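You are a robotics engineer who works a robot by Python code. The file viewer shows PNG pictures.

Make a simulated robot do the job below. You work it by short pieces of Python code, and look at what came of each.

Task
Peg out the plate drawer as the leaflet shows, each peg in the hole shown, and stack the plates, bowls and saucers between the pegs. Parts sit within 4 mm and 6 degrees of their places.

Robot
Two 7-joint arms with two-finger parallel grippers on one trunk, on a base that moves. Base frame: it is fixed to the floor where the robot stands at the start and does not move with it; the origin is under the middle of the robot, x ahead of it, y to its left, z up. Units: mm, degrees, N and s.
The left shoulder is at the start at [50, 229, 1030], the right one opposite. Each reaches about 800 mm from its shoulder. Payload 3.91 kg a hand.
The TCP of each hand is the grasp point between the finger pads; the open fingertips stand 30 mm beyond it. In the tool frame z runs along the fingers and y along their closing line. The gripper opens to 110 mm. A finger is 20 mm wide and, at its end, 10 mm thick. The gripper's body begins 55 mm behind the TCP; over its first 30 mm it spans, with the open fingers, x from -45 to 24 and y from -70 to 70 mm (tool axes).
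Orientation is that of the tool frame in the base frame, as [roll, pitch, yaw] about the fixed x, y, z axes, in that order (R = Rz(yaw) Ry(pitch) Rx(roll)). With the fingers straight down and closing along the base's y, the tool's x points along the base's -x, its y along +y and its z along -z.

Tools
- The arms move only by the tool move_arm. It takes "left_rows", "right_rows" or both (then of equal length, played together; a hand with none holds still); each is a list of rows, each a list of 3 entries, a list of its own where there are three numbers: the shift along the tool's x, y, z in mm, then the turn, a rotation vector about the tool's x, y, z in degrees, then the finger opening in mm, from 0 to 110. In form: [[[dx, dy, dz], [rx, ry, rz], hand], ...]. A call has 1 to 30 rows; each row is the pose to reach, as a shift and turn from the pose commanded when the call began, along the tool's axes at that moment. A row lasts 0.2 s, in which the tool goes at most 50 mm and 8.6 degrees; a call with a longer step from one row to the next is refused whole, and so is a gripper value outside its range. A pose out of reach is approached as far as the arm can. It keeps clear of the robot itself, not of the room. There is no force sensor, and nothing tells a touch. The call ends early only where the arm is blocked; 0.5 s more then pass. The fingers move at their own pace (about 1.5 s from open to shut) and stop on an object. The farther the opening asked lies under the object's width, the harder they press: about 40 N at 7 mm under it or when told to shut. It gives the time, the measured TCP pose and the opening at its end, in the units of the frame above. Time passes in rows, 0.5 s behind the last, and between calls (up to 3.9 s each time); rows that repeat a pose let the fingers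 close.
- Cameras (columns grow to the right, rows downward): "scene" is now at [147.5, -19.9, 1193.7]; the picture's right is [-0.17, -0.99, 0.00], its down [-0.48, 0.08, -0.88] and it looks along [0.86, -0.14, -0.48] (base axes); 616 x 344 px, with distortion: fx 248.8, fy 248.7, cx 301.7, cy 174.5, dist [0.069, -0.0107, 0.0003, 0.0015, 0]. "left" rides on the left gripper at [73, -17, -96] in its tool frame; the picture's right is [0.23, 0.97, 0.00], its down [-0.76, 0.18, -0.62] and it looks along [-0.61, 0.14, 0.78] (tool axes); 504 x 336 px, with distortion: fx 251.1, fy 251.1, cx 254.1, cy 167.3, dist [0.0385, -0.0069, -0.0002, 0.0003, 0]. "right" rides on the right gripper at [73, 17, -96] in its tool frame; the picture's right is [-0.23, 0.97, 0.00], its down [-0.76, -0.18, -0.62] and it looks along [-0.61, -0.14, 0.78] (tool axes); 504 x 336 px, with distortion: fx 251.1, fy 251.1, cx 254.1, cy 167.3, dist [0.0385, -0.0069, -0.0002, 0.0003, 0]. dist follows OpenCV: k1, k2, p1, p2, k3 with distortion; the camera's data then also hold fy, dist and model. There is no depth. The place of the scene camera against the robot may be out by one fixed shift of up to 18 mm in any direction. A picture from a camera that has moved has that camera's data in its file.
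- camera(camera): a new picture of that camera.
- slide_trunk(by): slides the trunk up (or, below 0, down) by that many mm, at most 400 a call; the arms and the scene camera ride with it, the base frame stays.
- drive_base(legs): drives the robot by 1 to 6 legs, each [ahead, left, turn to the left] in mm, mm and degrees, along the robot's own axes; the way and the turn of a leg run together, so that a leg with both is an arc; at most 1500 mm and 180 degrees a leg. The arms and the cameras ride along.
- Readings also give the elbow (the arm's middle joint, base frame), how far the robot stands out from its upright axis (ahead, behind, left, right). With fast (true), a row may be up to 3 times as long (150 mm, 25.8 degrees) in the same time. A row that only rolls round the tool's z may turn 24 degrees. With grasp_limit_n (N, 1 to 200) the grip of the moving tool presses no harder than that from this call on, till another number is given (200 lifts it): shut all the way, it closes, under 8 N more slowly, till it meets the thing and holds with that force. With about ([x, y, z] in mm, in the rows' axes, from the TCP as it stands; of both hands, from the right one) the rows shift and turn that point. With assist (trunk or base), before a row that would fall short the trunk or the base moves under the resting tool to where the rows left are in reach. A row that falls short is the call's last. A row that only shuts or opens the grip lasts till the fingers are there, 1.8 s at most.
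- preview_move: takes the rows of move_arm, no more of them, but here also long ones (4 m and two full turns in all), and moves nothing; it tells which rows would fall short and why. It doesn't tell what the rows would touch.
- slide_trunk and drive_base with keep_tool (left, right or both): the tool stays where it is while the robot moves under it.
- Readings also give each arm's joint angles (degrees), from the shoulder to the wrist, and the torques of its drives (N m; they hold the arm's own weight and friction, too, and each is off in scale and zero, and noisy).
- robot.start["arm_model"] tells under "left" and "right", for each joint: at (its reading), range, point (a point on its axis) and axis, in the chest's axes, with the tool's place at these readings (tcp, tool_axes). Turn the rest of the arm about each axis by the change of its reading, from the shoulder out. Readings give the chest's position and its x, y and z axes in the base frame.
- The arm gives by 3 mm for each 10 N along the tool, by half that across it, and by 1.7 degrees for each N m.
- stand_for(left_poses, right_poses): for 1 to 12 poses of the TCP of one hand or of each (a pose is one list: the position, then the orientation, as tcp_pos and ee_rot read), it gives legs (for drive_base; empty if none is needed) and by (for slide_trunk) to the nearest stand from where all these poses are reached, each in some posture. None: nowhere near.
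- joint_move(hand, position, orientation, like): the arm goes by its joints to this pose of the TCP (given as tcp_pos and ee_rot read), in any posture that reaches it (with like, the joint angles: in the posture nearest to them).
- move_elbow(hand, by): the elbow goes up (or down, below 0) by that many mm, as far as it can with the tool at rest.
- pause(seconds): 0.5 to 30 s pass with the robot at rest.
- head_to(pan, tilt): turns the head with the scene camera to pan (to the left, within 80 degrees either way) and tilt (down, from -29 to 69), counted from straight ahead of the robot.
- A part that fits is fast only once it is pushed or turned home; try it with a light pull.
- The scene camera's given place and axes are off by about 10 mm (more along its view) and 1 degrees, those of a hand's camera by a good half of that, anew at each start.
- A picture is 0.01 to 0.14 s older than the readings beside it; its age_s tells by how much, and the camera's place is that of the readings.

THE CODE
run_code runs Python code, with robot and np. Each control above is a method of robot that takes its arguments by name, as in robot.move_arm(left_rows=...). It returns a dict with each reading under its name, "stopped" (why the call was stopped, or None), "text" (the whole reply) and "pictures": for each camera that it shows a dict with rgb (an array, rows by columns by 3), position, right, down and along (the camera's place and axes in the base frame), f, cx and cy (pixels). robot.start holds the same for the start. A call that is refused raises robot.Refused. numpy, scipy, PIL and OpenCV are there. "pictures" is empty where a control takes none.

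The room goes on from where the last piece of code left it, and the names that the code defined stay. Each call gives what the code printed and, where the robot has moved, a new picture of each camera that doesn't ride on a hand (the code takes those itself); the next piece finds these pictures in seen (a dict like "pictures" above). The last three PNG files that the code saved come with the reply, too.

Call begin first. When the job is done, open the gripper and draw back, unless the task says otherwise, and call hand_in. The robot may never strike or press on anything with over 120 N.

Request:
begin()

```text
The code runs in /workdir/runs/start0.
time: 0.0
left_tcp_pos: [475.1, 69.8, 1119.9]
left_ee_rot: [180.0, 0.0, 180.0]
left_grip_width: 110.0
left_joint angles: [117.9, 14.7, -80.4, 66.1, -70.2, 115.2, -121.8]
left_joint torques: [11.62, 2.04, 6.83, -2.81, -0.09, 0.12, -0.07]
left_elbow: [320.0, 290.0, 1173.7]
right_tcp_pos: [347.1, -230.2, 1094.8]
right_ee_rot: [180.0, 0.1, 179.9]
right_grip_width: 110.2
right_joint angles: [124.3, 52.6, -82.1, 107.9, -56.7, 115.2, -115.6]
right_joint torques: [9.89, -3.16, 4.19, -2.45, 0.03, 0.01, 0.01]
right_elbow: [216.9, -463.1, 1146.6]
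trunk travel left (down, up): [-250.0, 253.0]
robot x, y, heading: [-0.8, 1.5, 0.0]
stands out: [522.0, 295.0, 356.0, 528.0]
chest position: [0.3, 0.2, 1030.0]
chest axes: [[1.0, 0.0, 0.0], [0.0, 1.0, 0.0], [0.0, 0.0, 1.0]]
head pan, tilt: [-9.5, 28.9]
at 0 s; pictures: scene
```

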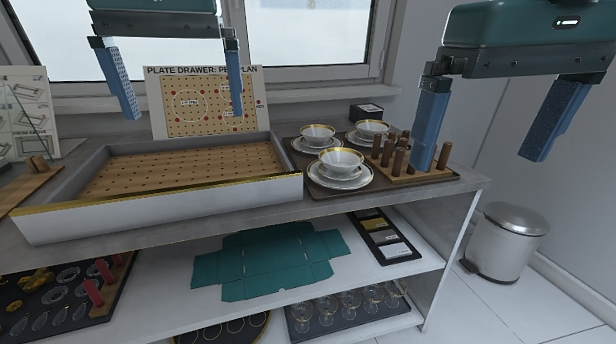

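```python
import os, json
from PIL import Image
print(robot.start.keys())
print(robot.start['arm_model'])
print({k:v for k,v in robot.start['pictures']['scene'].items() if k!='rgb'})
def save(p,name,scale=2):
    im=Image.fromarray(p['rgb'])
    im=im.resize((im.width*scale,im.height*scale),Image.LANCZOS)
    im.save(name)
for c in ['scene','left','right']:
    r=robot.camera(camera=c)
    p=r['pictures'][c]
    print(c,{k:v for k,v in p.items() if k!='rgb'})
    save(p,c+'.png')
print(r['text'])
print(os.listdir('.'))
```

```text
dict_keys(['stopped', 'text', 'time', 'left_tcp_pos', 'left_ee_rot', 'left_grip_width', 'left_joint angles', 'left_joint torques', 'left_elbow', 'right_tcp_pos', 'right_ee_rot', 'right_grip_width', 'right_joint angles', 'right_joint torques', 'right_elbow', 'trunk travel left (down, up)', 'robot x, y, heading', 'stands out', 'chest position', 'chest axes', 'head pan, tilt', 'pictures', 'arm_model'])
{'left': {'at': [117.94, 14.69, -80.43, 66.06, -70.16, 115.16, -121.81], 'range': [[-66.0, 170.0], [-23.0, 147.0], [-147.0, 147.0], [2.0, 144.0], [-164.0, 164.0], [-115.0, 115.0], [-172.0, 172.0]], 'point': [[50.0, 164.6, 0.0], [50.0, 229.0, 0.0], [129.5, 252.6, 42.1], [317.8, 288.5, 145.8], [378.1, 227.1, 192.7], [475.5, 70.3, 279.5], [475.5, 70.3, 224.5]], 'axis': [[0.0, -1.0, 0.0], [-0.4685, 0.0, 0.8835], [-0.8546, -0.2536, -0.4532], [0.4992, -0.1608, -0.8514], [-0.4776, 0.7688, -0.4252], [0.8495, 0.5276, -0.0001], [0.0001, 0.0001, 1.0]], 'slides': [False, False, False, False, False, False, False], 'tcp': [475.5, 70.2, 89.5], 'tool_axes': [[-1.0, -0.0006, 0.0001], [-0.0006, 1.0, -0.0001], [-0.0001, -0.0001, -1.0]]}, 'right': {'at': [124.29, 52.6, -82.08, 107.86, -56.72, 115.16, -115.58], 'range': [[-66.0, 170.0], [-23.0, 147.0], [-147.0, 147.0],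 [2.0, 144.0], [-164.0, 164.0], [-115.0, 115.0], [-172.0, 172.0]], 'point': [[50.0, -164.6, 0.0], [50.0, -229.0, 0.0], [96.7, -302.9, 31.8], [217.0, -463.2, 117.2], [267.6, -396.3, 168.0], [347.4, -229.8, 254.7], [347.4, -229.8, 199.7]], 'axis': [[0.0, -1.0, 0.0], [0.5633, 0.0, -0.8262], [0.5019, -0.7944, 0.3422], [-0.6484, -0.0837, 0.7567], [0.3909, 0.8163, 0.4252], [-0.9019, 0.4319, 0.0001], [0.0, 0.0001, -1.0]], 'slides': [False, False, False, False, False, False, False], 'tcp': [347.4, -229.8, 64.7], 'tool_axes': [[-1.0, 0.0002, 0.0], [0.0002, 1.0, 0.0001], [0.0, 0.0001, -1.0]]}}
{'position': array([ 147.5,  -19.9, 1193.7]), 'right': array([-0.1656, -0.9862,  0.    ]), 'down': array([-0.4767,  0.08  , -0.8754]), 'along': array([ 0.8633, -0.1449, -0.4834]), 'f': 248.8, 'cx': 301.7, 'cy': 174.5, 'fy': 248.7, 'dist': array([ 0.069 , -0.0107,  0.0003,  0.0015,  0.    ]), 'model': 'radial', 'age_s': 0.048}
scene {'position': array([ 147.5,  -19.9, 1193.7]), 'right': array([-0.1656, -0.9862,  0.    ]), 'down': array([-0.4767,  0.08  , -0.8754]), 'along': array([ 0.8633, -0.1449, -0.4834]), 'f': 248.8, 'cx': 301.7, 'cy': 174.5, 'fy': 248.7, 'dist': array([ 0.069 , -0.0107,  0.0003,  0.0015,  0.    ]), 'model': 'radial', 'age_s': 0.048}
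left {'position': array([ 404.1,   53. , 1214.5]), 'right': array([-2.280e-01,  9.737e-01, -3.000e-04]), 'down': array([0.7607, 0.1783, 0.6241]), 'along': array([ 0.6078,  0.142 , -0.7813]), 'f': 251.1, 'cx': 254.1, 'cy': 167.3, 'fy': 251.1, 'dist': array([ 0.0385, -0.0069, -0.0002,  0.0003,  0.    ]), 'model': 'radial', 'age_s': 0.027}
right {'position': array([ 274.2, -213.8, 1189.5]), 'right': array([ 2.260e-01,  9.741e-01, -4.000e-04]), 'down': array([ 0.7617, -0.1764,  0.6235]), 'along': array([ 0.6072, -0.1412, -0.7818]), 'f': 251.1, 'cx': 254.1, 'cy': 167.3, 'fy': 251.1, 'dist': array([ 0.0385, -0.0069, -0.0002,  0.0003,  0.    ]), 'model': 'radial', 'age_s': 0.028}
taken
['now.json', '.link', '.new', '.mark', 'scene.png', '.shown', 'printed.txt', 'left.png', 'pics', 'right.png']
at 0 s; pictures: scene.png, left.png, right.png
```

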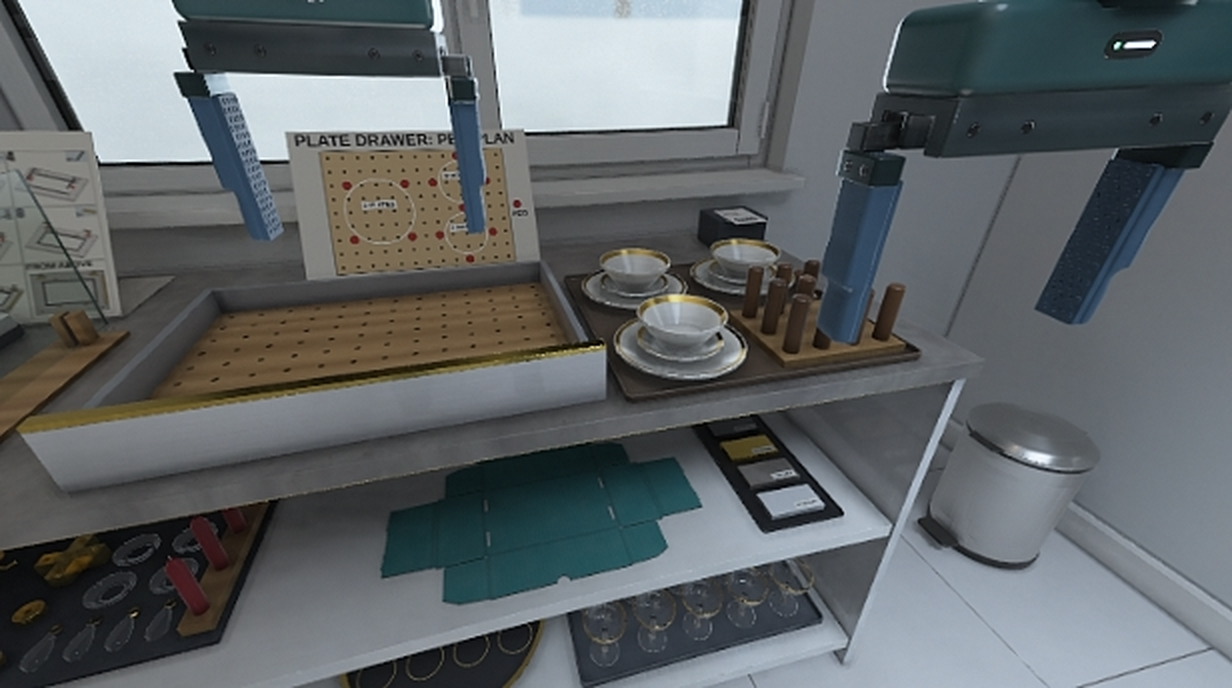

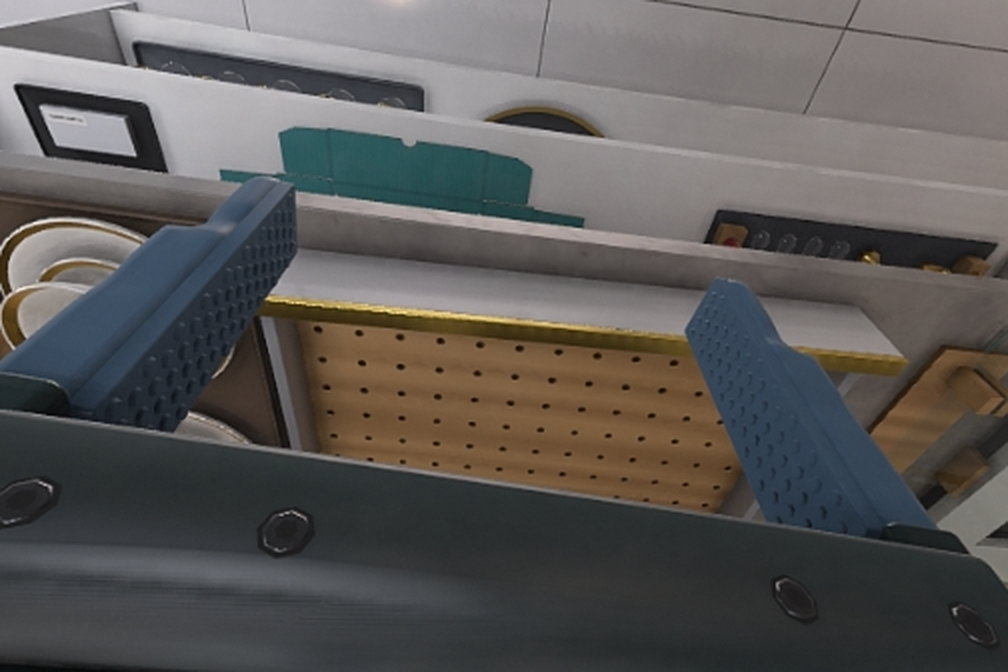

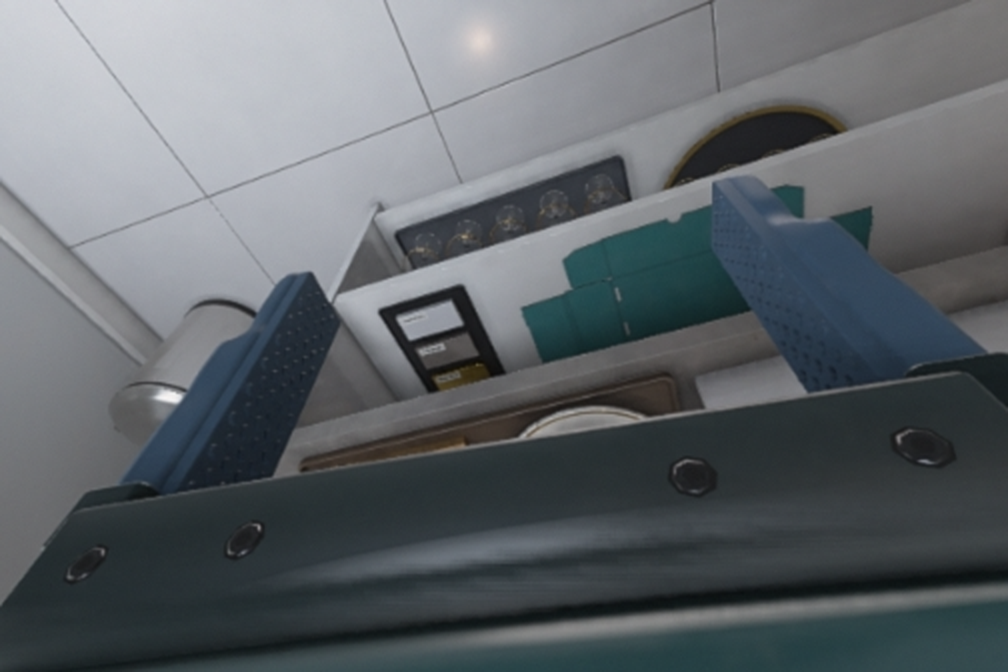

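```python
import cv2
lib = r'''
import numpy as np, cv2, time
from PIL import Image
from scipy.spatial.transform import Rotation as Rot, Slerp
S={}
def upd(r):
    for k,v in r.items():
        if k not in('pictures','text'): S[k]=v
    return r
def Rm(rpy): return Rot.from_euler('xyz',rpy,degrees=True).as_matrix()
def rpy(R): return Rot.from_matrix(R).as_euler('xyz',degrees=True)
def pose(h): return np.array(S[h+'_tcp_pos'],float), Rm(S[h+'_ee_rot'])
def save(p,name,scale=2,crop=None,flip=False):
    a=p['rgb'] if isinstance(p,dict) else p
    if crop is not None: a=a[crop[1]:crop[3],crop[0]:crop[2]]
    if flip: a=a[::-1,::-1]
    im=Image.fromarray(np.ascontiguousarray(a))
    im=im.resize((int(im.width*scale),int(im.height*scale)),Image.LANCZOS)
    im.save(name)
def Kd(p): return np.array([[p['f'],0,p['cx']],[0,p['fy'],p['cy']],[0,0,1.]]), np.array(p['dist'],float)
def camR(p):
    R=np.stack([p['right'],p['down'],p['along']],1).astype(float)
    u,s,vt=np.linalg.svd(R); return u@vt
def rays(p,uv):
    K,d=Kd(p); uv=np.array(uv,float).reshape(-1,1,2)
    n=cv2.undistortPointsIter(uv,K,d,None,None,(3,50,1e-9)).reshape(-1,2)
    v=np.c_[n,np.ones(len(n))]@camR(p).T
    return v/np.linalg.norm(v,axis=1,keepdims=True)
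def onz(p,uv,z):
    v=rays(p,uv); o=np.array(p['position'],float)
    return o+v*((z-o[2])/v[:,2])[:,None]
def proj(p,X):
    K,d=Kd(p); X=np.array(X,float).reshape(-1,3)
    c=(X-np.array(p['position']))@camR(p)
    x=c[:,0]/c[:,2]; y=c[:,1]/c[:,2]; r2=x*x+y*y
    k=1+d[0]*r2+d[1]*r2*r2
    xd=x*k+2*d[2]*x*y+d[3]*(r2+2*x*x); yd=y*k+d[2]*(r2+2*y*y)+2*d[3]*x*y
    return np.c_[K[0,0]*xd+K[0,2],K[1,1]*yd+K[1,2]]
def tri(obs):
    A=np.zeros((3,3));b=np.zeros(3)
    for p,uv in obs:
        v=rays(p,uv)[0]; M=np.eye(3)-np.outer(v,v); A+=M; b+=M@np.array(p['position'])
    X=np.linalg.solve(A,b)
    return X,[float(np.linalg.norm(proj(p,X)[0]-np.array(uv))) for p,uv in obs]
'''
open('lib.py','w').write(lib)
exec(lib)
upd(robot.start)
p0=robot.start['pictures']['scene']
pl=robot.camera(camera='left')['pictures']['left']
# rough heights: drawer front gold rail left end, front lower corners
print(tri([(p0,(10,212)),(pl,(452,182))]))
print(tri([(p0,(33,245)),(pl,(431,153))]))
print(tri([(p0,(302,173)),(pl,(125,150))]))
print(robot.camera(camera='left').keys())
```

```text
(array([594.3221729 , 414.95676416, 916.3218366 ]), [0.35136098049299425, 0.33203053466647403])
(array([587.64646922, 412.31265364, 846.26091164]), [2.4735451426219957, 2.1807021942557494])
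(array([664.84728855, -98.02261465, 901.93456219]), [4.639780235474405, 8.385210074088855])
dict_keys(['stopped', 'text', 'taken', 'pictures'])
at 0 s; pictures: none, as the robot has not moved
```

```python
lib2 = r'''
def mkrows(h,wps,step=30.,astep=6.,start=None,g0=None):
    """wps: list of (pos,R,grip); rows relative to start pose"""
    p0,R0=pose(h) if start is None else start
    rows=[];pp,Rp=p0,R0
    gp=G[h] if g0 is None else g0
    for (p,R,g) in wps:
        p=pp if p is None else np.array(p,float); R=Rp if R is None else R; g=gp if g is None else g
        rv=Rot.from_matrix(Rp.T@R).as_rotvec()
        n=max(1,int(np.ceil(max(np.linalg.norm(p-pp)/step,np.degrees(np.linalg.norm(rv))/astep)-1e-6)))
        for i in range(1,n+1):
            t=i/n; pi=pp+(p-pp)*t; Ri=Rp@Rot.from_rotvec(rv*t).as_matrix()
            rows.append((pi,Ri,g))
        pp,Rp,gp=p,R,g
    return rows
def rel(rows,p0,R0):
    return [[[float(x) for x in R0.T@(p-p0)],[float(x) for x in np.degrees(Rot.from_matrix(R0.T@R).as_rotvec())],float(g)] for p,R,g in rows]
G={'left':110.,'right':110.}
def go(h,wps,step=30.,astep=6.,start=None,quiet=False,**kw):
    rows=mkrows(h,wps,step,astep,start)
    st=pose(h) if start is None else start
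    while rows:
        ch,rows=rows[:30],rows[30:]
        r=upd(robot.move_arm(**{h+'_rows':rel(ch,*st)},**kw))
        G[h]=ch[-1][2]; st=(ch[-1][0],ch[-1][1])
        if r['stopped']:
            print('STOPPED',r['stopped']); break
    p,R=pose(h); e=p-st[0]; ea=np.degrees(np.linalg.norm(Rot.from_matrix(st[1].T@R).as_rotvec()))
    if not quiet or np.linalg.norm(e)>3 or ea>1.5: print(h,'at',p,S[h+'_ee_rot'],'w',S[h+'_grip_width'],'err',e.round(1),round(ea,2),'t',S['time'])
    return r
def mv(h,p=None,R=None,g=None,**kw): return go(h,[(p,R,g)],**kw)
def prev(h,wps,step=45.,astep=8.):
    rows=mkrows(h,wps,step,astep)
    if len(rows)>30: rows=[rows[i] for i in np.linspace(0,len(rows)-1,30).astype(int)]
    r=robot.preview_move(**{h+'_rows':rel(rows,*pose(h))}); return r['text']
def cam(c):
    return robot.camera(camera=c)['pictures'][c]
def Rdown(yaw=0,pitch=0,roll=0):
    """fingers down, camera on robot side; yaw about base z; pitch>0 leans fingertips forward"""
    return Rot.from_euler('z',yaw,degrees=True).as_matrix()@Rot.from_euler('y',-pitch,degrees=True).as_matrix()@Rot.from_euler('x',roll,degrees=True).as_matrix()@np.diag([-1.,1,-1])
'''
open('lib2.py','w').write(lib2); exec(lib2)
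r=upd(robot.slide_trunk(by=120)); print(r['text'])
mv('left',[400,330,1230],Rdown(0))
mv('right',[300,-380,1220],Rdown(0))
r=upd(robot.head_to(pan=0,tilt=35))
p1=cam('scene'); save(p1,'scene.png',2)
```

```text
time: 2.0
left_tcp_pos: [475.0, 69.9, 1239.5]
left_ee_rot: [180.0, 0.0, -179.9]
left_grip_width: 110.0
left_joint angles: [117.9, 14.6, -80.4, 65.9, -70.2, 115.2, -121.9]
left_joint torques: [11.81, 1.85, 6.96, -2.75, -0.14, 0.26, -0.07]
left_elbow: [320.3, 289.0, 1295.2]
right_tcp_pos: [346.1, -229.7, 1213.4]
right_ee_rot: [180.0, 0.1, 179.9]
right_grip_width: 110.2
right_joint angles: [124.3, 52.6, -82.1, 107.8, -56.7, 115.2, -115.6]
right_joint torques: [10.4, -3.17, 4.64, -3.23, 0.11, 0.08, -0.01]
right_elbow: [218.8, -464.9, 1264.1]
trunk travel left (down, up): [-370.0, 133.0]
robot x, y, heading: [-0.8, 1.5, 0.0]
stands out: [523.0, 295.0, 356.0, 528.0]
chest position: [-0.5, -0.5, 1148.4]
chest axes: [[1.0, 0.0, -0.0002], [0.0, 1.0, 0.0], [0.0002, 0.0, 1.0]]
head pan, tilt: [-9.5, 28.9]
left at [ 400.2  331.5 1231. ] [-179.9, 0.0, 180.0] w 110.0 err [0.2 1.5 1. ] 0.1 t 4.5
right at [ 306.1 -361.8 1217.3] [179.9, 0.1, 179.9] w 110.2 err [ 6.1 18.2 -2.7] 0.17 t 6.2
at 7 s; pictures: scene, scene.png
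```

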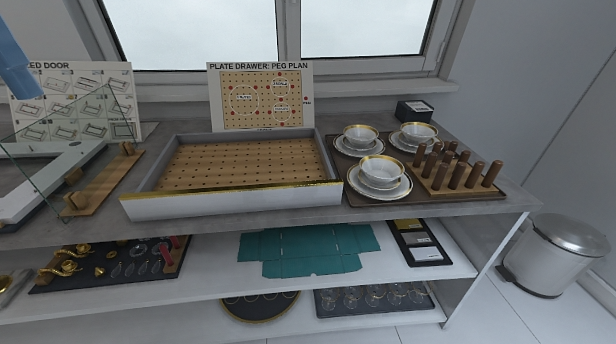

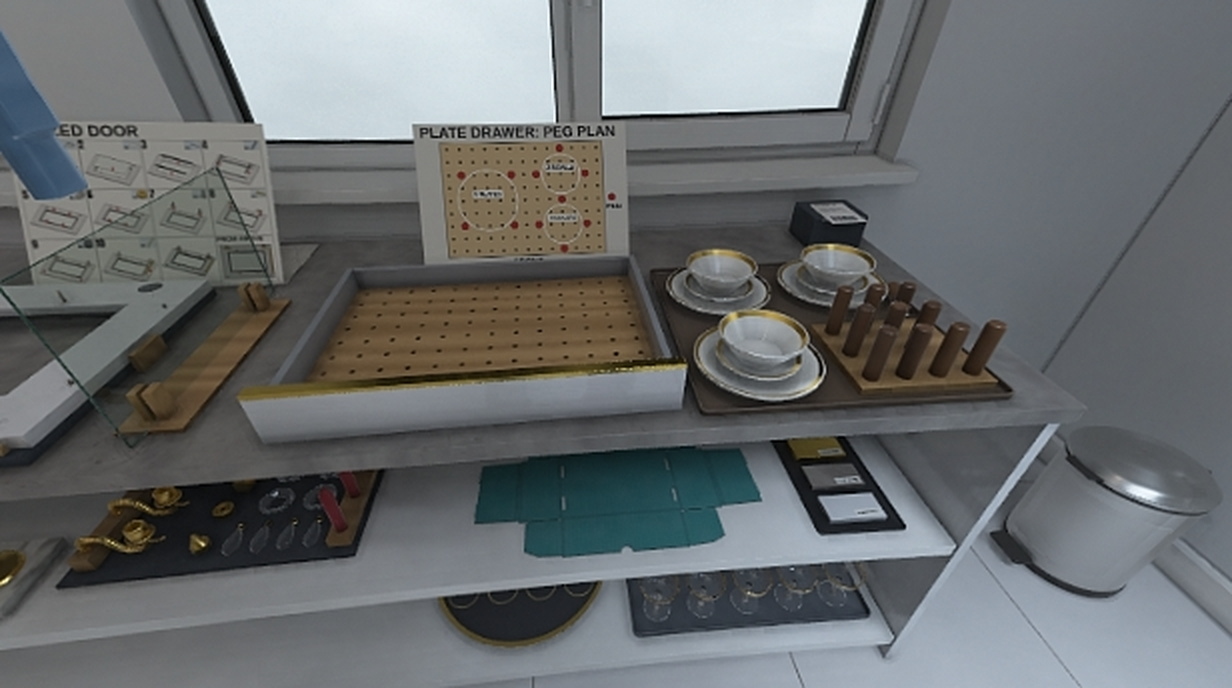

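```python
np.set_printoptions(suppress=True,precision=1,linewidth=160)
print({k:v for k,v in p1.items() if k!='rgb'})
save(p1,'a.png',8,crop=(200,55,325,140))
save(p1,'b.png',5,crop=(320,100,530,220))
for n,uv,z in [('counter FR',(542,204),845),('counter F L',(0,250),845),('counter F mid',(300,222),845),('drawer FL',(132,221),845),('drawer FR',(340,204),845),('rail L',(120,196),918),('rail R',(342,183),918),
 ('back L',(174,134),910),('back R',(317,128),910),('tray FL',(351,207),848),('tray FR',(506,198),848),('tray BL',(326,135),848),('glass base near',(65,221),845),('glass base far',(143,150),845),('box',(415,122),845)]:
    print(n,onz(p1,uv,z))
print('leaflet TL',tri([(p0,(143,66)),(p1,(207,62))]),'TR',tri([(p0,(262,65)),(p1,(313,62))]))
print('FR',tri([(p0,(492,180)),(p1,(542,204))]))
print('drawer FL',tri([(p0,(33,245)),(p1,(132,221))]), 'FR',tri([(p0,(303,200)),(p1,(340,204))]))
print('glass', tri([(p0,(8,83)),(p1,(108,84))]))
print(S)
```

```text
{'position': array([ 144.5,   -0.1, 1302.1]), 'right': array([-0., -1.,  0.]), 'down': array([-0.6,  0. , -0.8]), 'along': array([ 0.8, -0. , -0.6]), 'f': 248.8, 'cx': 301.7, 'cy': 174.5, 'fy': 248.7, 'dist': array([ 0.1, -0. ,  0. ,  0. ,  0. ]), 'model': 'radial', 'age_s': 0.034}
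counter FR [[ 662.  -628.4  845. ]]
counter F L [[516.9 643.1 845. ]]
counter F mid [[588.7   4.1 845. ]]
drawer FL [[596.4 419.6 845. ]]
drawer FR [[ 656.1 -104.7  845. ]]
rail L [[605.2 423.9 918. ]]
rail R [[ 654.4 -103.3  918. ]]
back L [[950.9 446.9 910. ]]
back R [[1005.9  -57.3  910. ]]
tray FL [[ 641.  -131.8  848. ]]
tray FR [[ 681.6 -551.9  848. ]]
tray BL [[1074.1  -99.8  848. ]]
glass base near [[599.6 576.6 845. ]]
glass base far [[951.4 575.3 845. ]]
box [[1205.3 -506.2  845. ]]
leaflet TL (array([1227.1,  377.5, 1088.9]), [0.35730973206863054, 0.2979342526525525]) TR (array([1223. ,  -44.3, 1092.8]), [0.187378781024815, 0.18487614191486906])
FR (array([ 679.4, -651.2,  829. ]), [0.507901461557845, 0.5848497120472199])
drawer FL (array([629.5, 450.2, 811.6]), [0.0968150750140712, 0.06062914637422772]) FR (array([ 707.8, -116.4,  798.9]), [0.4151030957356485, 0.3871981910591131])
glass (array([ 970.7,  605.6, 1069.7]), [0.6488054183790845, 0.43884067395592796])
{'stopped': None, 'time': 7.3, 'left_tcp_pos': [400.4, 331.4, 1231.0], 'left_ee_rot': [180.0, 0.0, 180.0], 'left_grip_width': 110.0, 'left_joint angles': [141.7, 56.6, -109.8, 91.7, -61.0, 113.2, -143.7], 'left_joint torques': [7.91, -5.05, 7.54, -3.89, -0.09, 0.2, -0.04], 'left_elbow': [170.9, 478.4, 1293.4], 'right_tcp_pos': [306.0, -361.7, 1217.4], 'right_ee_rot': [180.0, 0.1, 179.9], 'right_grip_width': 110.2, 'right_joint angles': [169.2, 69.1, -130.9, 108.8, -55.2, 115.3, -142.0], 'right_joint torques': [5.89, -8.31, 4.13, -2.55, 0.05, 0.02, 0.04], 'right_elbow': [86.1, -515.4, 1271.4], 'trunk travel left (down, up)': [-370.0, 133.0], 'robot x, y, heading': [-0.8, 1.5, 0.0], 'stands out': [448.0, 295.0, 545.0, 583.0], 'chest position': [-0.6, 0.9, 1150.3], 'chest axes': [[1.0, 0.0, 0.0], [0.0, 1.0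, 0.0], [0.0, 0.0, 1.0]], 'head pan, tilt': [0.0, 35.0], 'arm_model': {'left': {'at': [117.94, 14.69, -80.43, 66.06, -70.16, 115.16, -121.81], 'range': [[-66.0, 170.0], [-23.0, 147.0], [-147.0, 147.0], [2.0, 144.0], [-164.0, 164.0], [-115.0, 115.0], [-172.0, 172.0]], 'point': [[50.0, 164.6, 0.0], [50.0, 229.0, 0.0], [129.5, 252.6, 42.1], [317.8, 288.5, 145.8], [378.1, 227.1, 192.7], [475.5, 70.3, 279.5], [475.5, 70.3, 224.5]], 'axis': [[0.0, -1.0, 0.0], [-0.4685, 0.0, 0.8835], [-0.8546, -0.2536, -0.4532], [0.4992, -0.1608, -0.8514], [-0.4776, 0.7688, -0.4252], [0.8495, 0.5276, -0.0001], [0.0001, 0.0001, 1.0]], 'slides': [False, False, False, False, False, False, False], 'tcp': [475.5, 70.2, 89.5], 'tool_axes': [[-1.0, -0.0006, 0.0001], [-0.0006, 1.0, -0.0001], [-0.0001, -0.0001, -1.0]]}, 'right': {'at': [124.29, 52.6, -82.08, 107.86, -56.72, 115.16, -115.58], 'range': [[-66.0, 170.0], [-23.0, 147.0], [-147.0, 147.0], [2.0, 144.0], [-164.0, 164.0], [-115.0, 115.0], [-172.0, 172.0]], 'point': [[50.0, -164.6, 0.0], [50.0, -229.0, 0.0], [96.7, -302.9, 31.8], [217.0, -463.2, 117.2], [267.6, -396.3, 168.0], [347.4, -229.8, 254.7], [347.4, -229.8, 199.7]], 'axis': [[0.0, -1.0, 0.0], [0.5633, 0.0, -0.8262], [0.5019, -0.7944, 0.3422], [-0.6484, -0.0837, 0.7567], [0.3909, 0.8163, 0.4252], [-0.9019, 0.4319, 0.0001], [0.0, 0.0001, -1.0]], 'slides': [False, False, False, False, False, False, False], 'tcp': [347.4, -229.8, 64.7], 'tool_axes': [[-1.0, 0.0002, 0.0], [0.0002, 1.0, 0.0001], [0.0, 0.0001, -1.0]]}}, "left joints allow a turn about the tool's z of": [30.0, -320.0], 'right hand out of reach, approached as far as the arm can': 'row 6 (row 6: joint 1, 6 at its end (1 is at the shoulder); short by 18.0 mm and 0.0 degrees)', "right joints allow a turn about the tool's z of": [310.0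, -30.0]}
at 7 s; pictures: a.png, b.png
```

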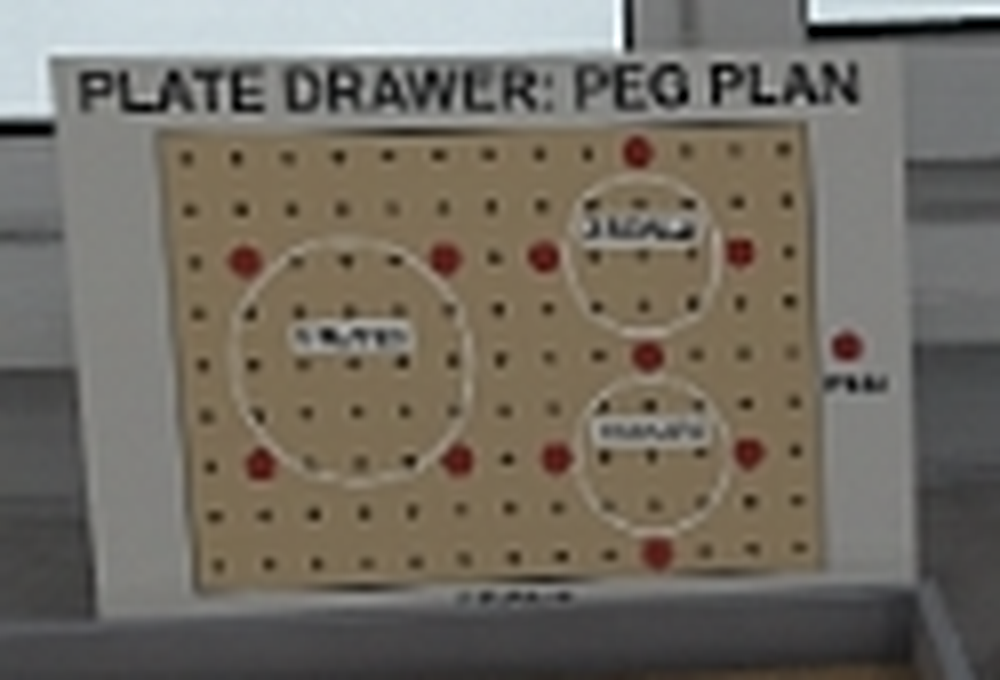

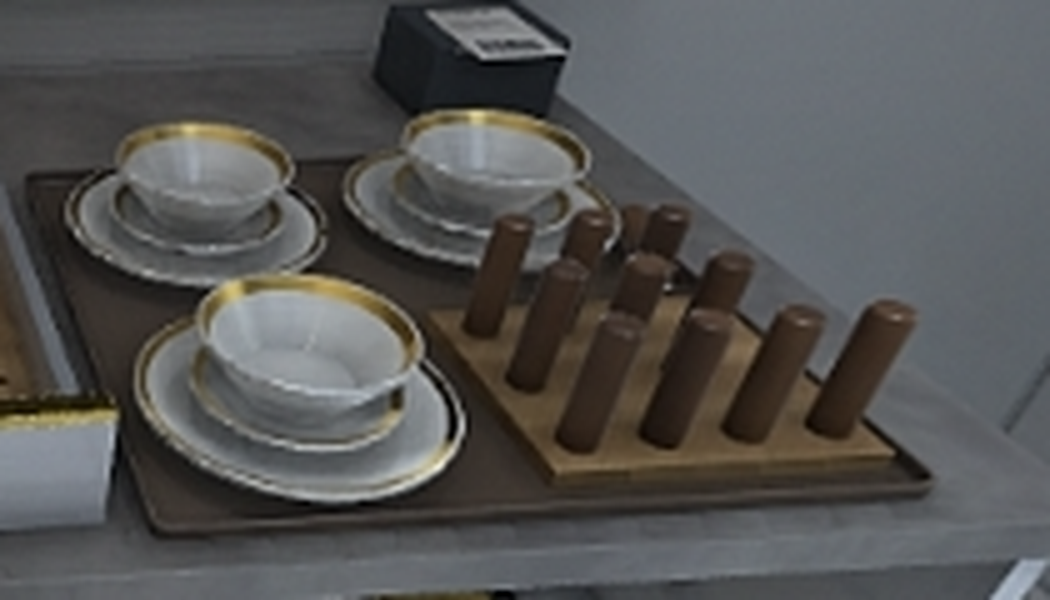

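```python
r=upd(robot.head_to(pan=0,tilt=69))
p2=cam('scene'); save(p2,'a.png',2)
print({k:v for k,v in p2.items() if k!='rgb'})
lib3=r'''
AM=robot.start['arm_model']
def fk(h,q,allpts=False):
    m=AM[h]; T=np.eye(4); pts=[];axs=[]
    for i in range(7):
        a=np.array(m['axis'][i]); a/=np.linalg.norm(a); c=np.array(m['point'][i])
        pts.append(T[:3,:3]@c+T[:3,3]); axs.append(T[:3,:3]@a)
        R=Rot.from_rotvec(a*np.radians(q[i]-m['at'][i])).as_matrix()
        A=np.eye(4);A[:3,:3]=R;A[:3,3]=c-R@c; T=T@A
    p=T[:3,:3]@np.array(m['tcp'])+T[:3,3]; R=T[:3,:3]@np.array(m['tool_axes']).T
    if allpts: return p,R,np.array(pts),np.array(axs)
    return p,R
def ik(h,p,R,q0,marg=3,it=80):
    lo=np.array(AM[h]['range'])[:,0]+marg; hi=np.array(AM[h]['range'])[:,1]-marg
    q=np.clip(np.array(q0,float),lo,hi)
    for k in range(it):
        pp,RR,pts,axs=fk(h,q,True)
        e=np.r_[p-pp,200*Rot.from_matrix(R@RR.T).as_rotvec()]
        if np.linalg.norm(e)<0.3: break
        J=np.r_[np.cross(axs,pp-pts).T,200*axs.T]
        act=np.ones(7)
        for _ in range(3):
            Ja=J*act; dq=np.degrees(Ja.T@np.linalg.solve(Ja@Ja.T+100*np.eye(6),e))
            bad=((q<=lo+1e-6)&(dq<0))|((q>=hi-1e-6)&(dq>0))
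            if not bad.any(): break
            act[bad]=0
        m=np.abs(dq).max()
        if m>15: dq*=15/m
        q=np.clip(q+dq,lo,hi)
    return q,np.linalg.norm(e)
def chest(): return np.array(S['chest position']),np.array(S['chest axes']).T
'''
open('lib3.py','w').write(lib3); exec(lib3)
for h in ['left','right']:
    c,C=chest(); p,R=fk(h,S[h+'_joint angles']); print(c+C@p, rpy(C@R), pose(h)[0])
```

```text
{'position': array([  97.2,    0. , 1246.6]), 'right': array([-0., -1.,  0.]), 'down': array([-0.9,  0. , -0.4]), 'along': array([ 0.4, -0. , -0.9]), 'f': 248.8, 'cx': 301.7, 'cy': 174.5, 'fy': 248.7, 'dist': array([ 0.1, -0. ,  0. ,  0. ,  0. ]), 'model': 'radial', 'age_s': 0.055}
[ 399.9  331.7 1229.3] [-179.9   -0.1 -179.9] [ 400.4  331.4 1231. ]
[ 305.7 -361.4 1218.9] [180.  -0. 180.] [ 306.  -361.7 1217.4]
at 9 s; pictures: scene, a.png
```

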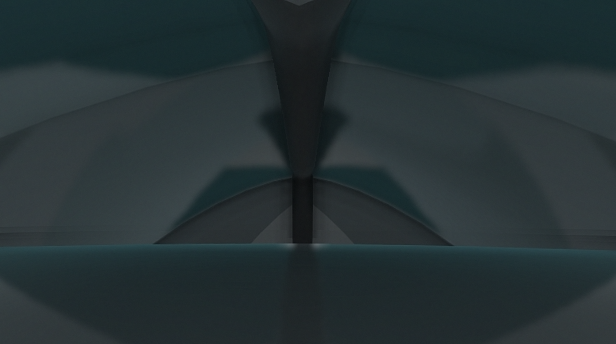

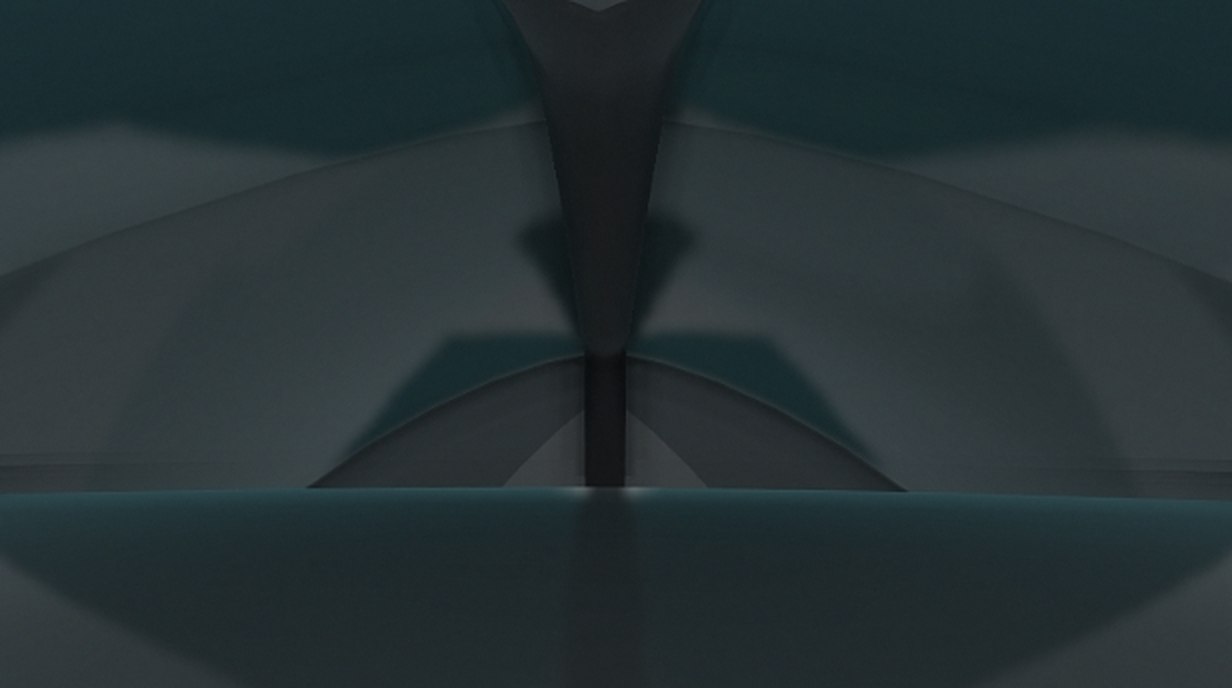

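```python
r=upd(robot.head_to(pan=0,tilt=42))
go('left',[([430,250,1150],Rdown(80),None),([430,200,1150],Rdown(170),None)],astep=8)
pl=cam('left'); save(pl,'a.png',2)
print(S['left_joint angles'],S['stands out'],pl['position'])
```

```text
left at [ 430.1  200.4 1149. ] [179.8, 0.1, -10.2] w 110.0 err [ 0.1  0.4 -1. ] 0.3 t 14.8
[141.1, 39.1, -123.8, 99.3, -52.5, 87.8, 37.6] [532.0, 295.0, 485.0, 583.0] [ 505.6  204.9 1245.8]
at 15 s; pictures: scene, a.png
```

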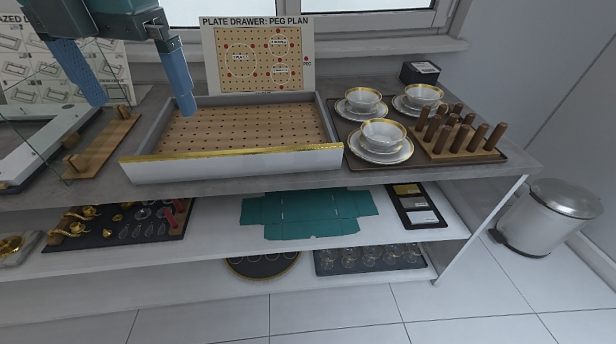

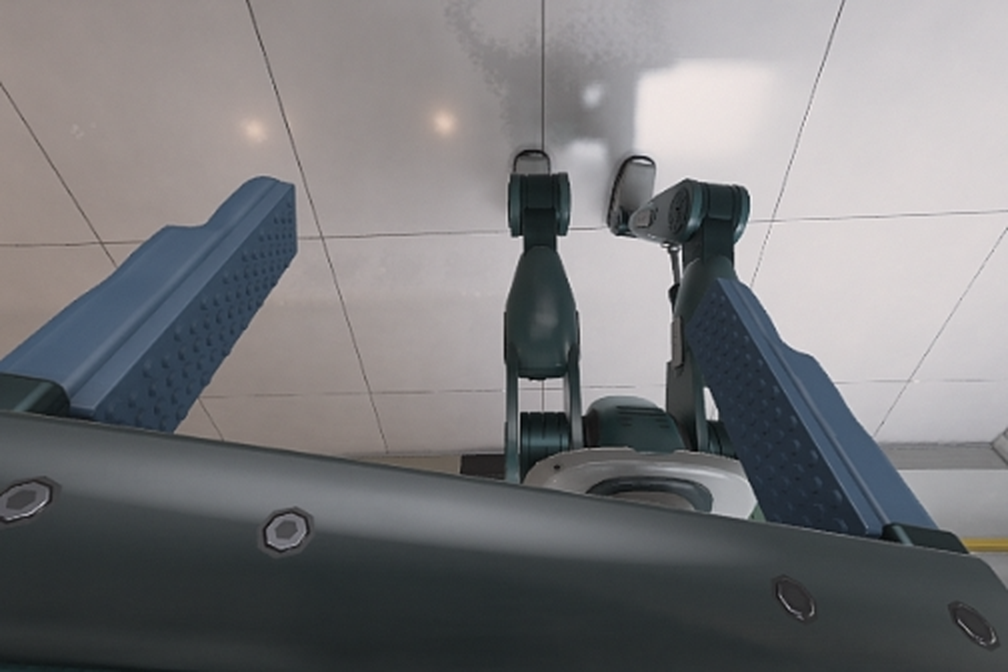

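```python
pl1=pl
go('left',[([430,330,1000],Rdown(200),None)],astep=8)
pl=cam('left'); save(pl,'a.png',2)
print(S['left_joint angles'],S['stands out'],pl['position'])
print(onz(pl1,(265,75),20),onz(pl1,(320,77),20), onz(pl1,(270,87),500), onz(pl1,(270,87),450))
```

```text
left at [ 430.3  329.7 1000.7] [180.0, 0.0, 19.9] w 110.0 err [ 0.3 -0.3  0.7] 0.1 t 16.8
[123.5, 63.4, -124.5, 107.0, -77.4, 82.2, 58.3] [520.0, 295.0, 569.0, 583.0] [ 492.2  370.  1096.5]
[[ 96.6 128.3  20. ]] [[ 100.2 -137.6   20. ]] [[222.  140.3 500. ]] [[203. 136. 450.]]
at 17 s; pictures: scene, a.png
```

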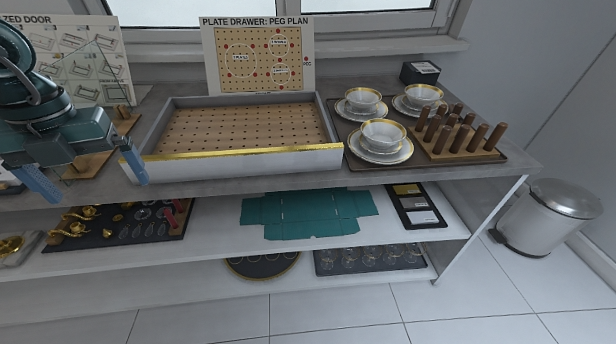

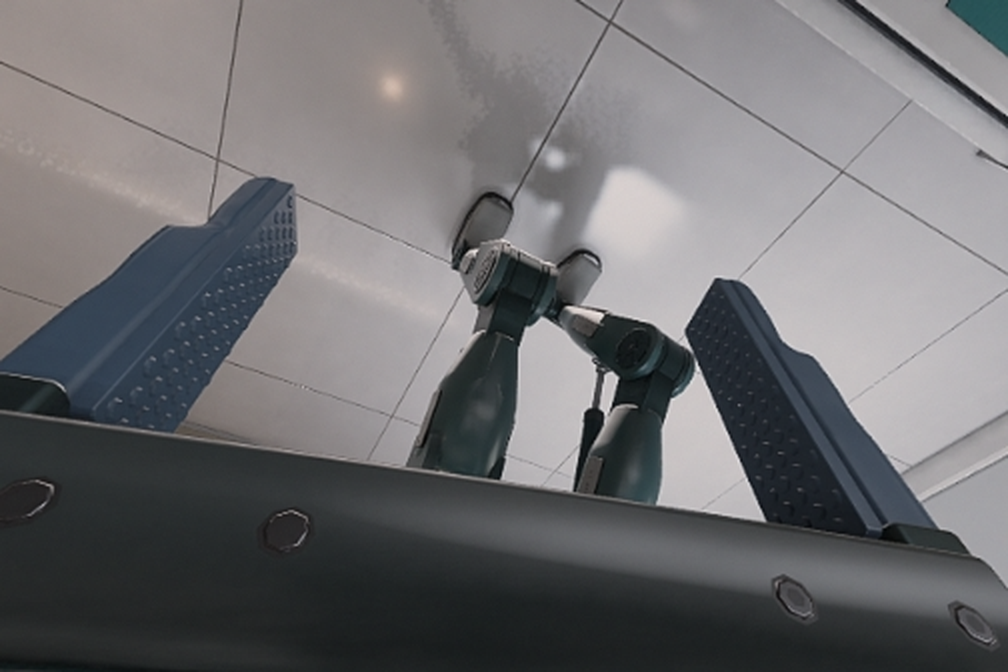

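```python
print('knee disc',tri([(pl1,(339,105)),(pl,(316,174))]))
print('toe',tri([(pl1,(265,75)),(pl,(249,96))]))
go('left',[([400,230,1150],Rdown(170),None)],astep=8)
go('right',[([400,-300,1170],Rdown(-80),None),([400,-230,1150],Rdown(-170),None)],astep=8)
r=upd(robot.drive_base(legs=[[200,-60,6]])); print(r['text'])
p2=cam('scene'); save(p2,'a.png',2)
pr=cam('right'); save(pr,'b.png',2)
pl=cam('left'); save(pl,'c.png',2)
```

```text
knee disc (array([ 149. , -104.2,  443.8]), [0.38497272629017937, 0.3680366393347705])
toe (array([ 62.6, 121.3, -87.8]), [0.4018771920416651, 0.4076942857732788])
left at [ 400.7  229.7 1149.6] [-179.7, -0.3, -10.0] w 110.0 err [ 0.7 -0.3 -0.4] 0.42 t 18.7
right at [ 398.8 -229.6 1152.4] [-179.9, 0.2, 9.9] w 110.2 err [-1.2  0.4  2.4] 0.25 t 23.6
time: 25.5
left_tcp_pos: [579.8, 218.0, 1148.7]
left_ee_rot: [-179.6, -0.2, -4.2]
left_grip_width: 110.0
left_joint angles: [133.9, 50.2, -109.7, 106.4, -60.3, 97.1, 43.3]
left_joint torques: [8.4, -2.07, 7.74, -4.47, -0.15, 0.16, -0.08]
left_elbow: [363.2, 423.5, 1293.0]
right_tcp_pos: [624.5, -240.1, 1153.5]
right_ee_rot: [-179.9, 0.3, 15.8]
right_grip_width: 110.2
right_joint angles: [144.0, 47.3, -122.7, 106.1, -54.5, 91.4, 38.7]
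right_joint torques: [10.22, -3.43, 4.6, -3.22, 0.09, 0.04, 0.03]
right_elbow: [436.3, -473.7, 1321.1]
trunk travel left (down, up): [-371.0, 132.0]
robot x, y, heading: [201.7, -49.0, 5.9]
stands out: [502.0, 295.0, 524.0, 518.0]
chest position: [203.6, -50.7, 1151.7]
chest axes: [[0.995, 0.1, -0.0004], [-0.1, 0.995, 0.0], [0.0004, 0.0, 1.0]]
head pan, tilt: [0.0, 42.0]
at 26 s; pictures: scene, a.png, b.png, c.png
```

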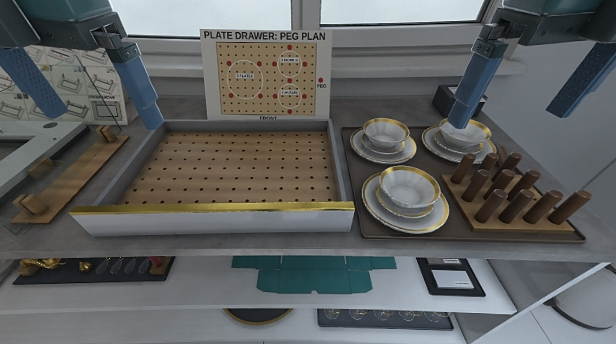

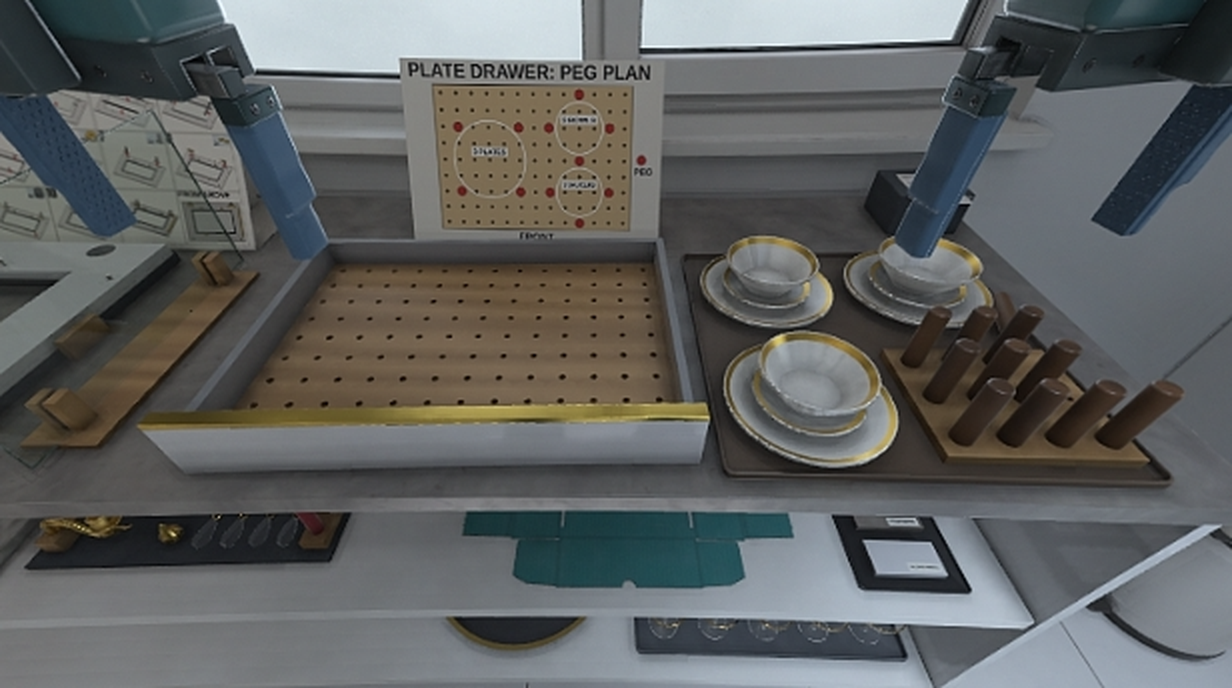

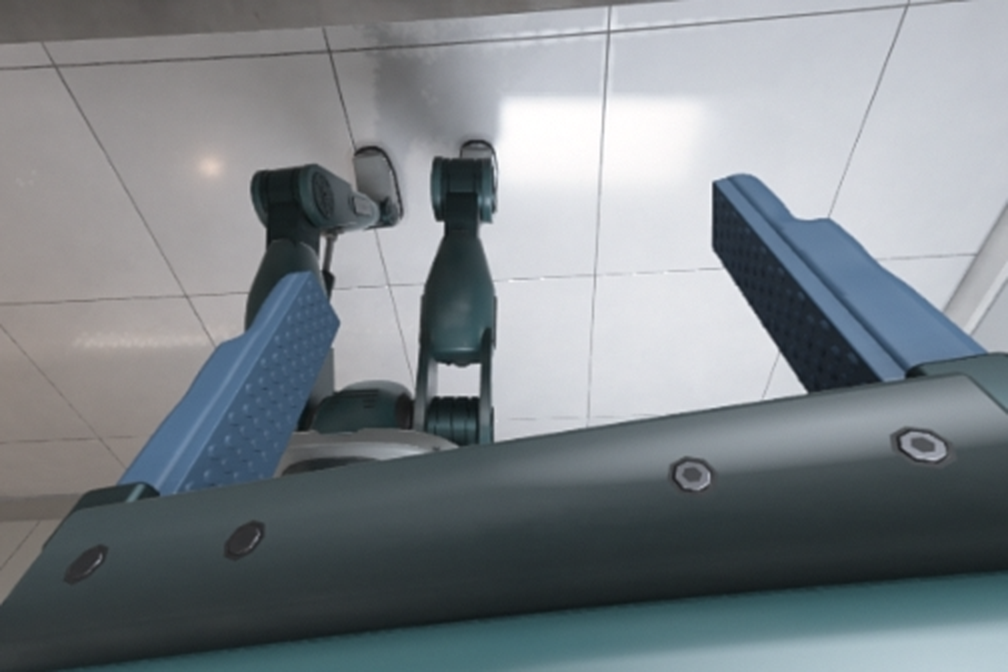

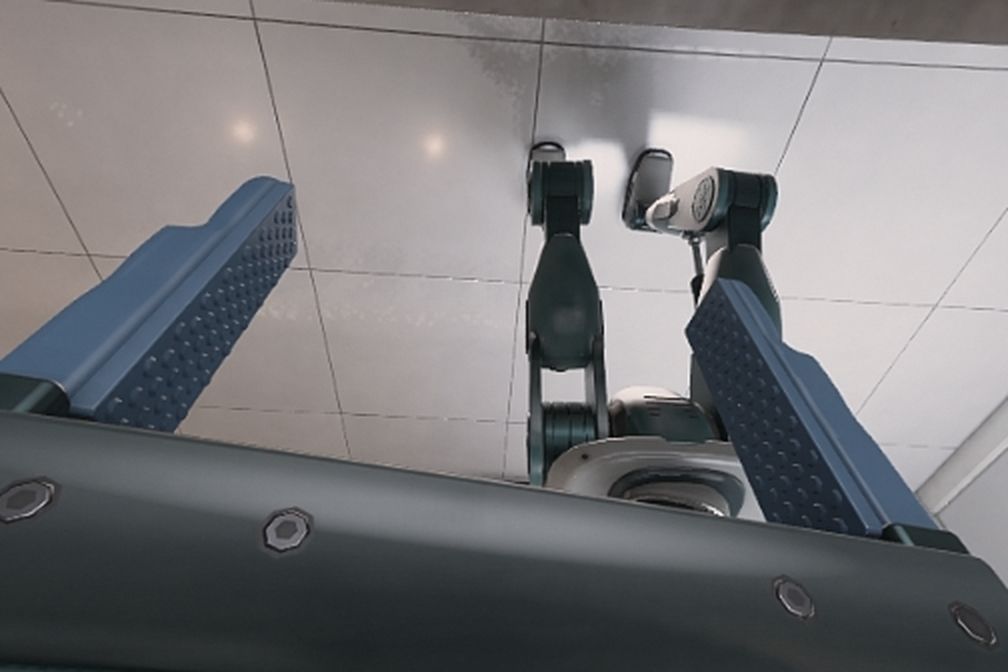

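```python
print(onz(p2,(300,249),835),onz(p2,(20,251),835),onz(p2,(600,256),835))
print('drawer FL',tri([(p1,(132,221)),(p2,(93,236))]), 'FR',tri([(p1,(340,204)),(p2,(351,231))]))
print('tray FR',tri([(p1,(506,198)),(p2,(586,241))]))
print('peg top FR',tri([(p1,(498,163)),(p2,(585,194))]))
print('glass', tri([(p1,(108,84)),(p2,(75,54))]))
r=upd(robot.drive_base(legs=[[70,0,0]])); print(S['robot x, y, heading'])
PICS=[]
def snap(c,tag=''):
    p=cam(c); p['cam']=c; p['tag']=tag; p['base']=list(S['robot x, y, heading'])
    if c!='scene': p['tcp'],p['R']=pose(c); p['w']=S[c+'_grip_width']
    PICS.append(p); return p
mv('left',[760,180,1130],Rdown(186,35))
pl=snap('left'); save(pl,'a.png',2)
mv('right',[800,-330,1130],Rdown(-174,35))
pr=snap('right'); save(pr,'b.png',2)
print(S['left_joint angles'],S['right_joint angles'])
```

```text
[[615.8  -5.2 835. ]] [[566.9 535.2 835. ]] [[ 668.7 -569.2  835. ]]
drawer FL (array([616.1, 437.4, 824.2]), [0.3965341988824562, 0.49954089359857073]) FR (array([ 676.9, -110.4,  826.3]), [0.4793657375280186, 0.6287712996206135])
tray FR (array([ 709.8, -580.9,  824.1]), [0.008205298054566726, 0.01342170099857339])
peg top FR (array([ 749.4, -544. ,  917. ]), [0.03204737622971035, 0.05410924746288973])
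glass (array([1002.2,  630.3, 1061.5]), [0.3951137035659678, 0.5364182512927848])
[273.6, -43.1, 5.9]
left at [ 753.7  181.4 1129.5] [179.6, 33.4, 5.8] w 110.0 err [-6.3  1.4 -0.5] 1.63 t 28.8
right at [ 789.5 -319.4 1131.9] [-179.7, 31.2, 7.3] w 110.2 err [-10.5  10.6   1.9] 3.97 t 30.5
[123.2, 8.2, -145.5, 47.6, -21.3, 115.1, 20.8] [127.2, 26.4, -145.9, 54.2, -37.9, 115.5, 7.7]
at 31 s; pictures: scene, a.png, b.png
```

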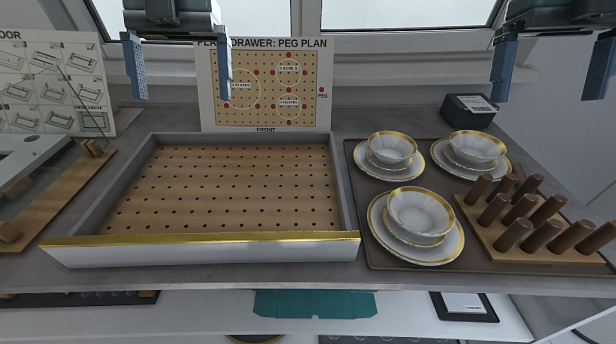

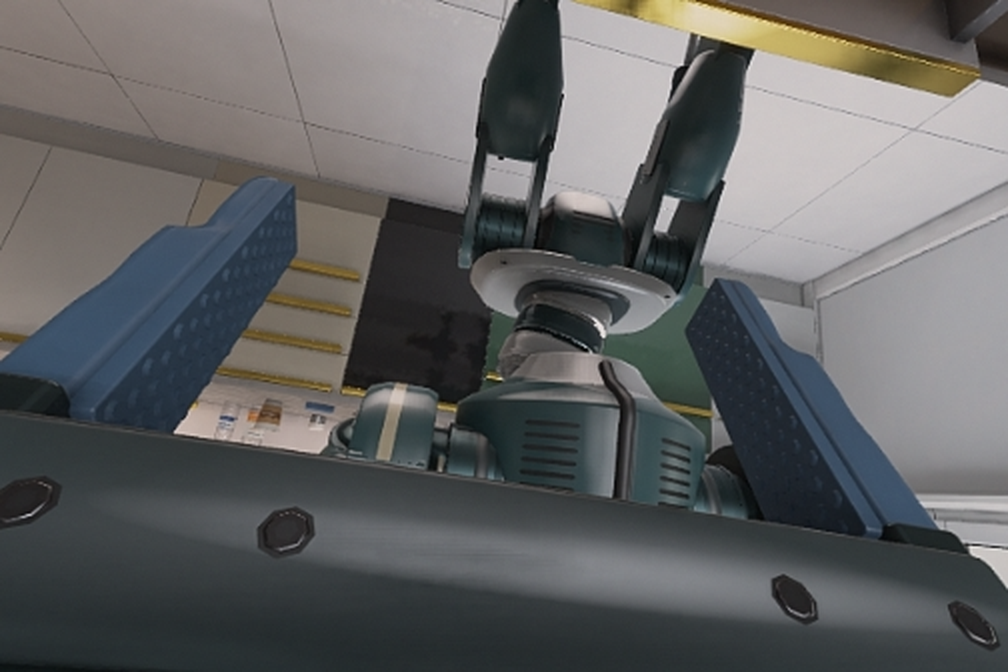

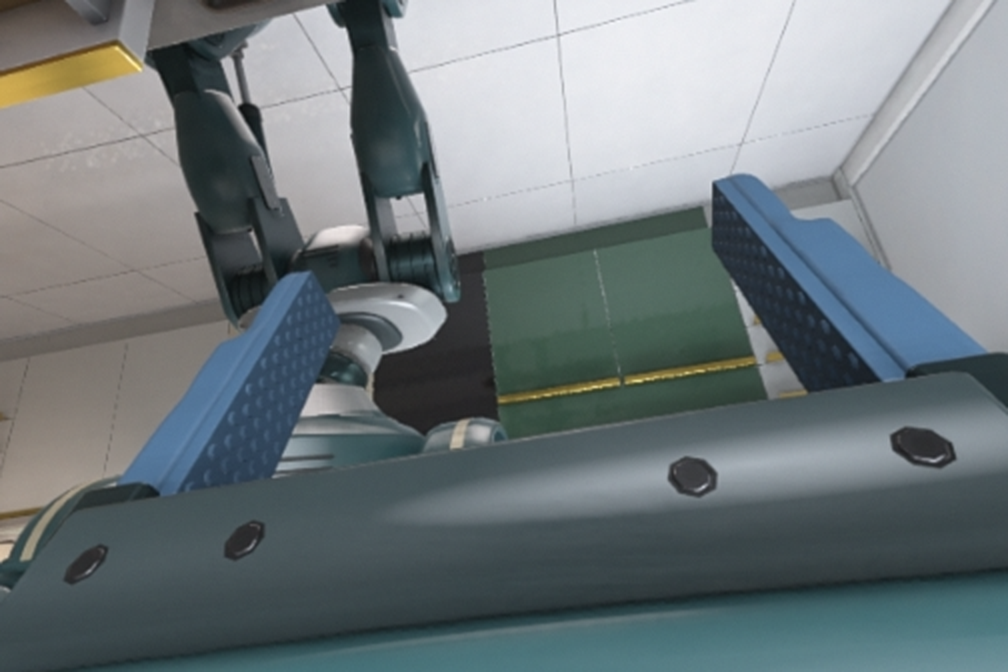

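```python
def Rt(az,tilt,spin=180): return Rdown(az,tilt)@Rot.from_euler('z',spin,degrees=True).as_matrix()
mv('left',[780,180,1080],Rt(6,40))
pl=snap('left'); save(pl,'a.png',2)
mv('right',[820,-330,1080],Rt(6,40))
pr=snap('right'); save(pr,'b.png',2)
print(S['left_joint angles'],S['right_joint angles'])
```

```text
left at [ 780.8  180.3 1081.6] [-179.7, -40.0, 5.7] w 110.0 err [0.8 0.3 1.6] 0.25 t 33.6
right at [ 819.9 -330.3 1079.3] [-179.6, -40.2, 5.7] w 110.2 err [-0.1 -0.3 -0.7] 0.37 t 36.4
[131.1, 39.6, -125.0, 113.5, -104.4, 58.7, 77.6] [130.8, 70.8, -123.3, 113.6, -103.8, 59.9, 46.3]
at 36 s; pictures: scene, a.png, b.png
```

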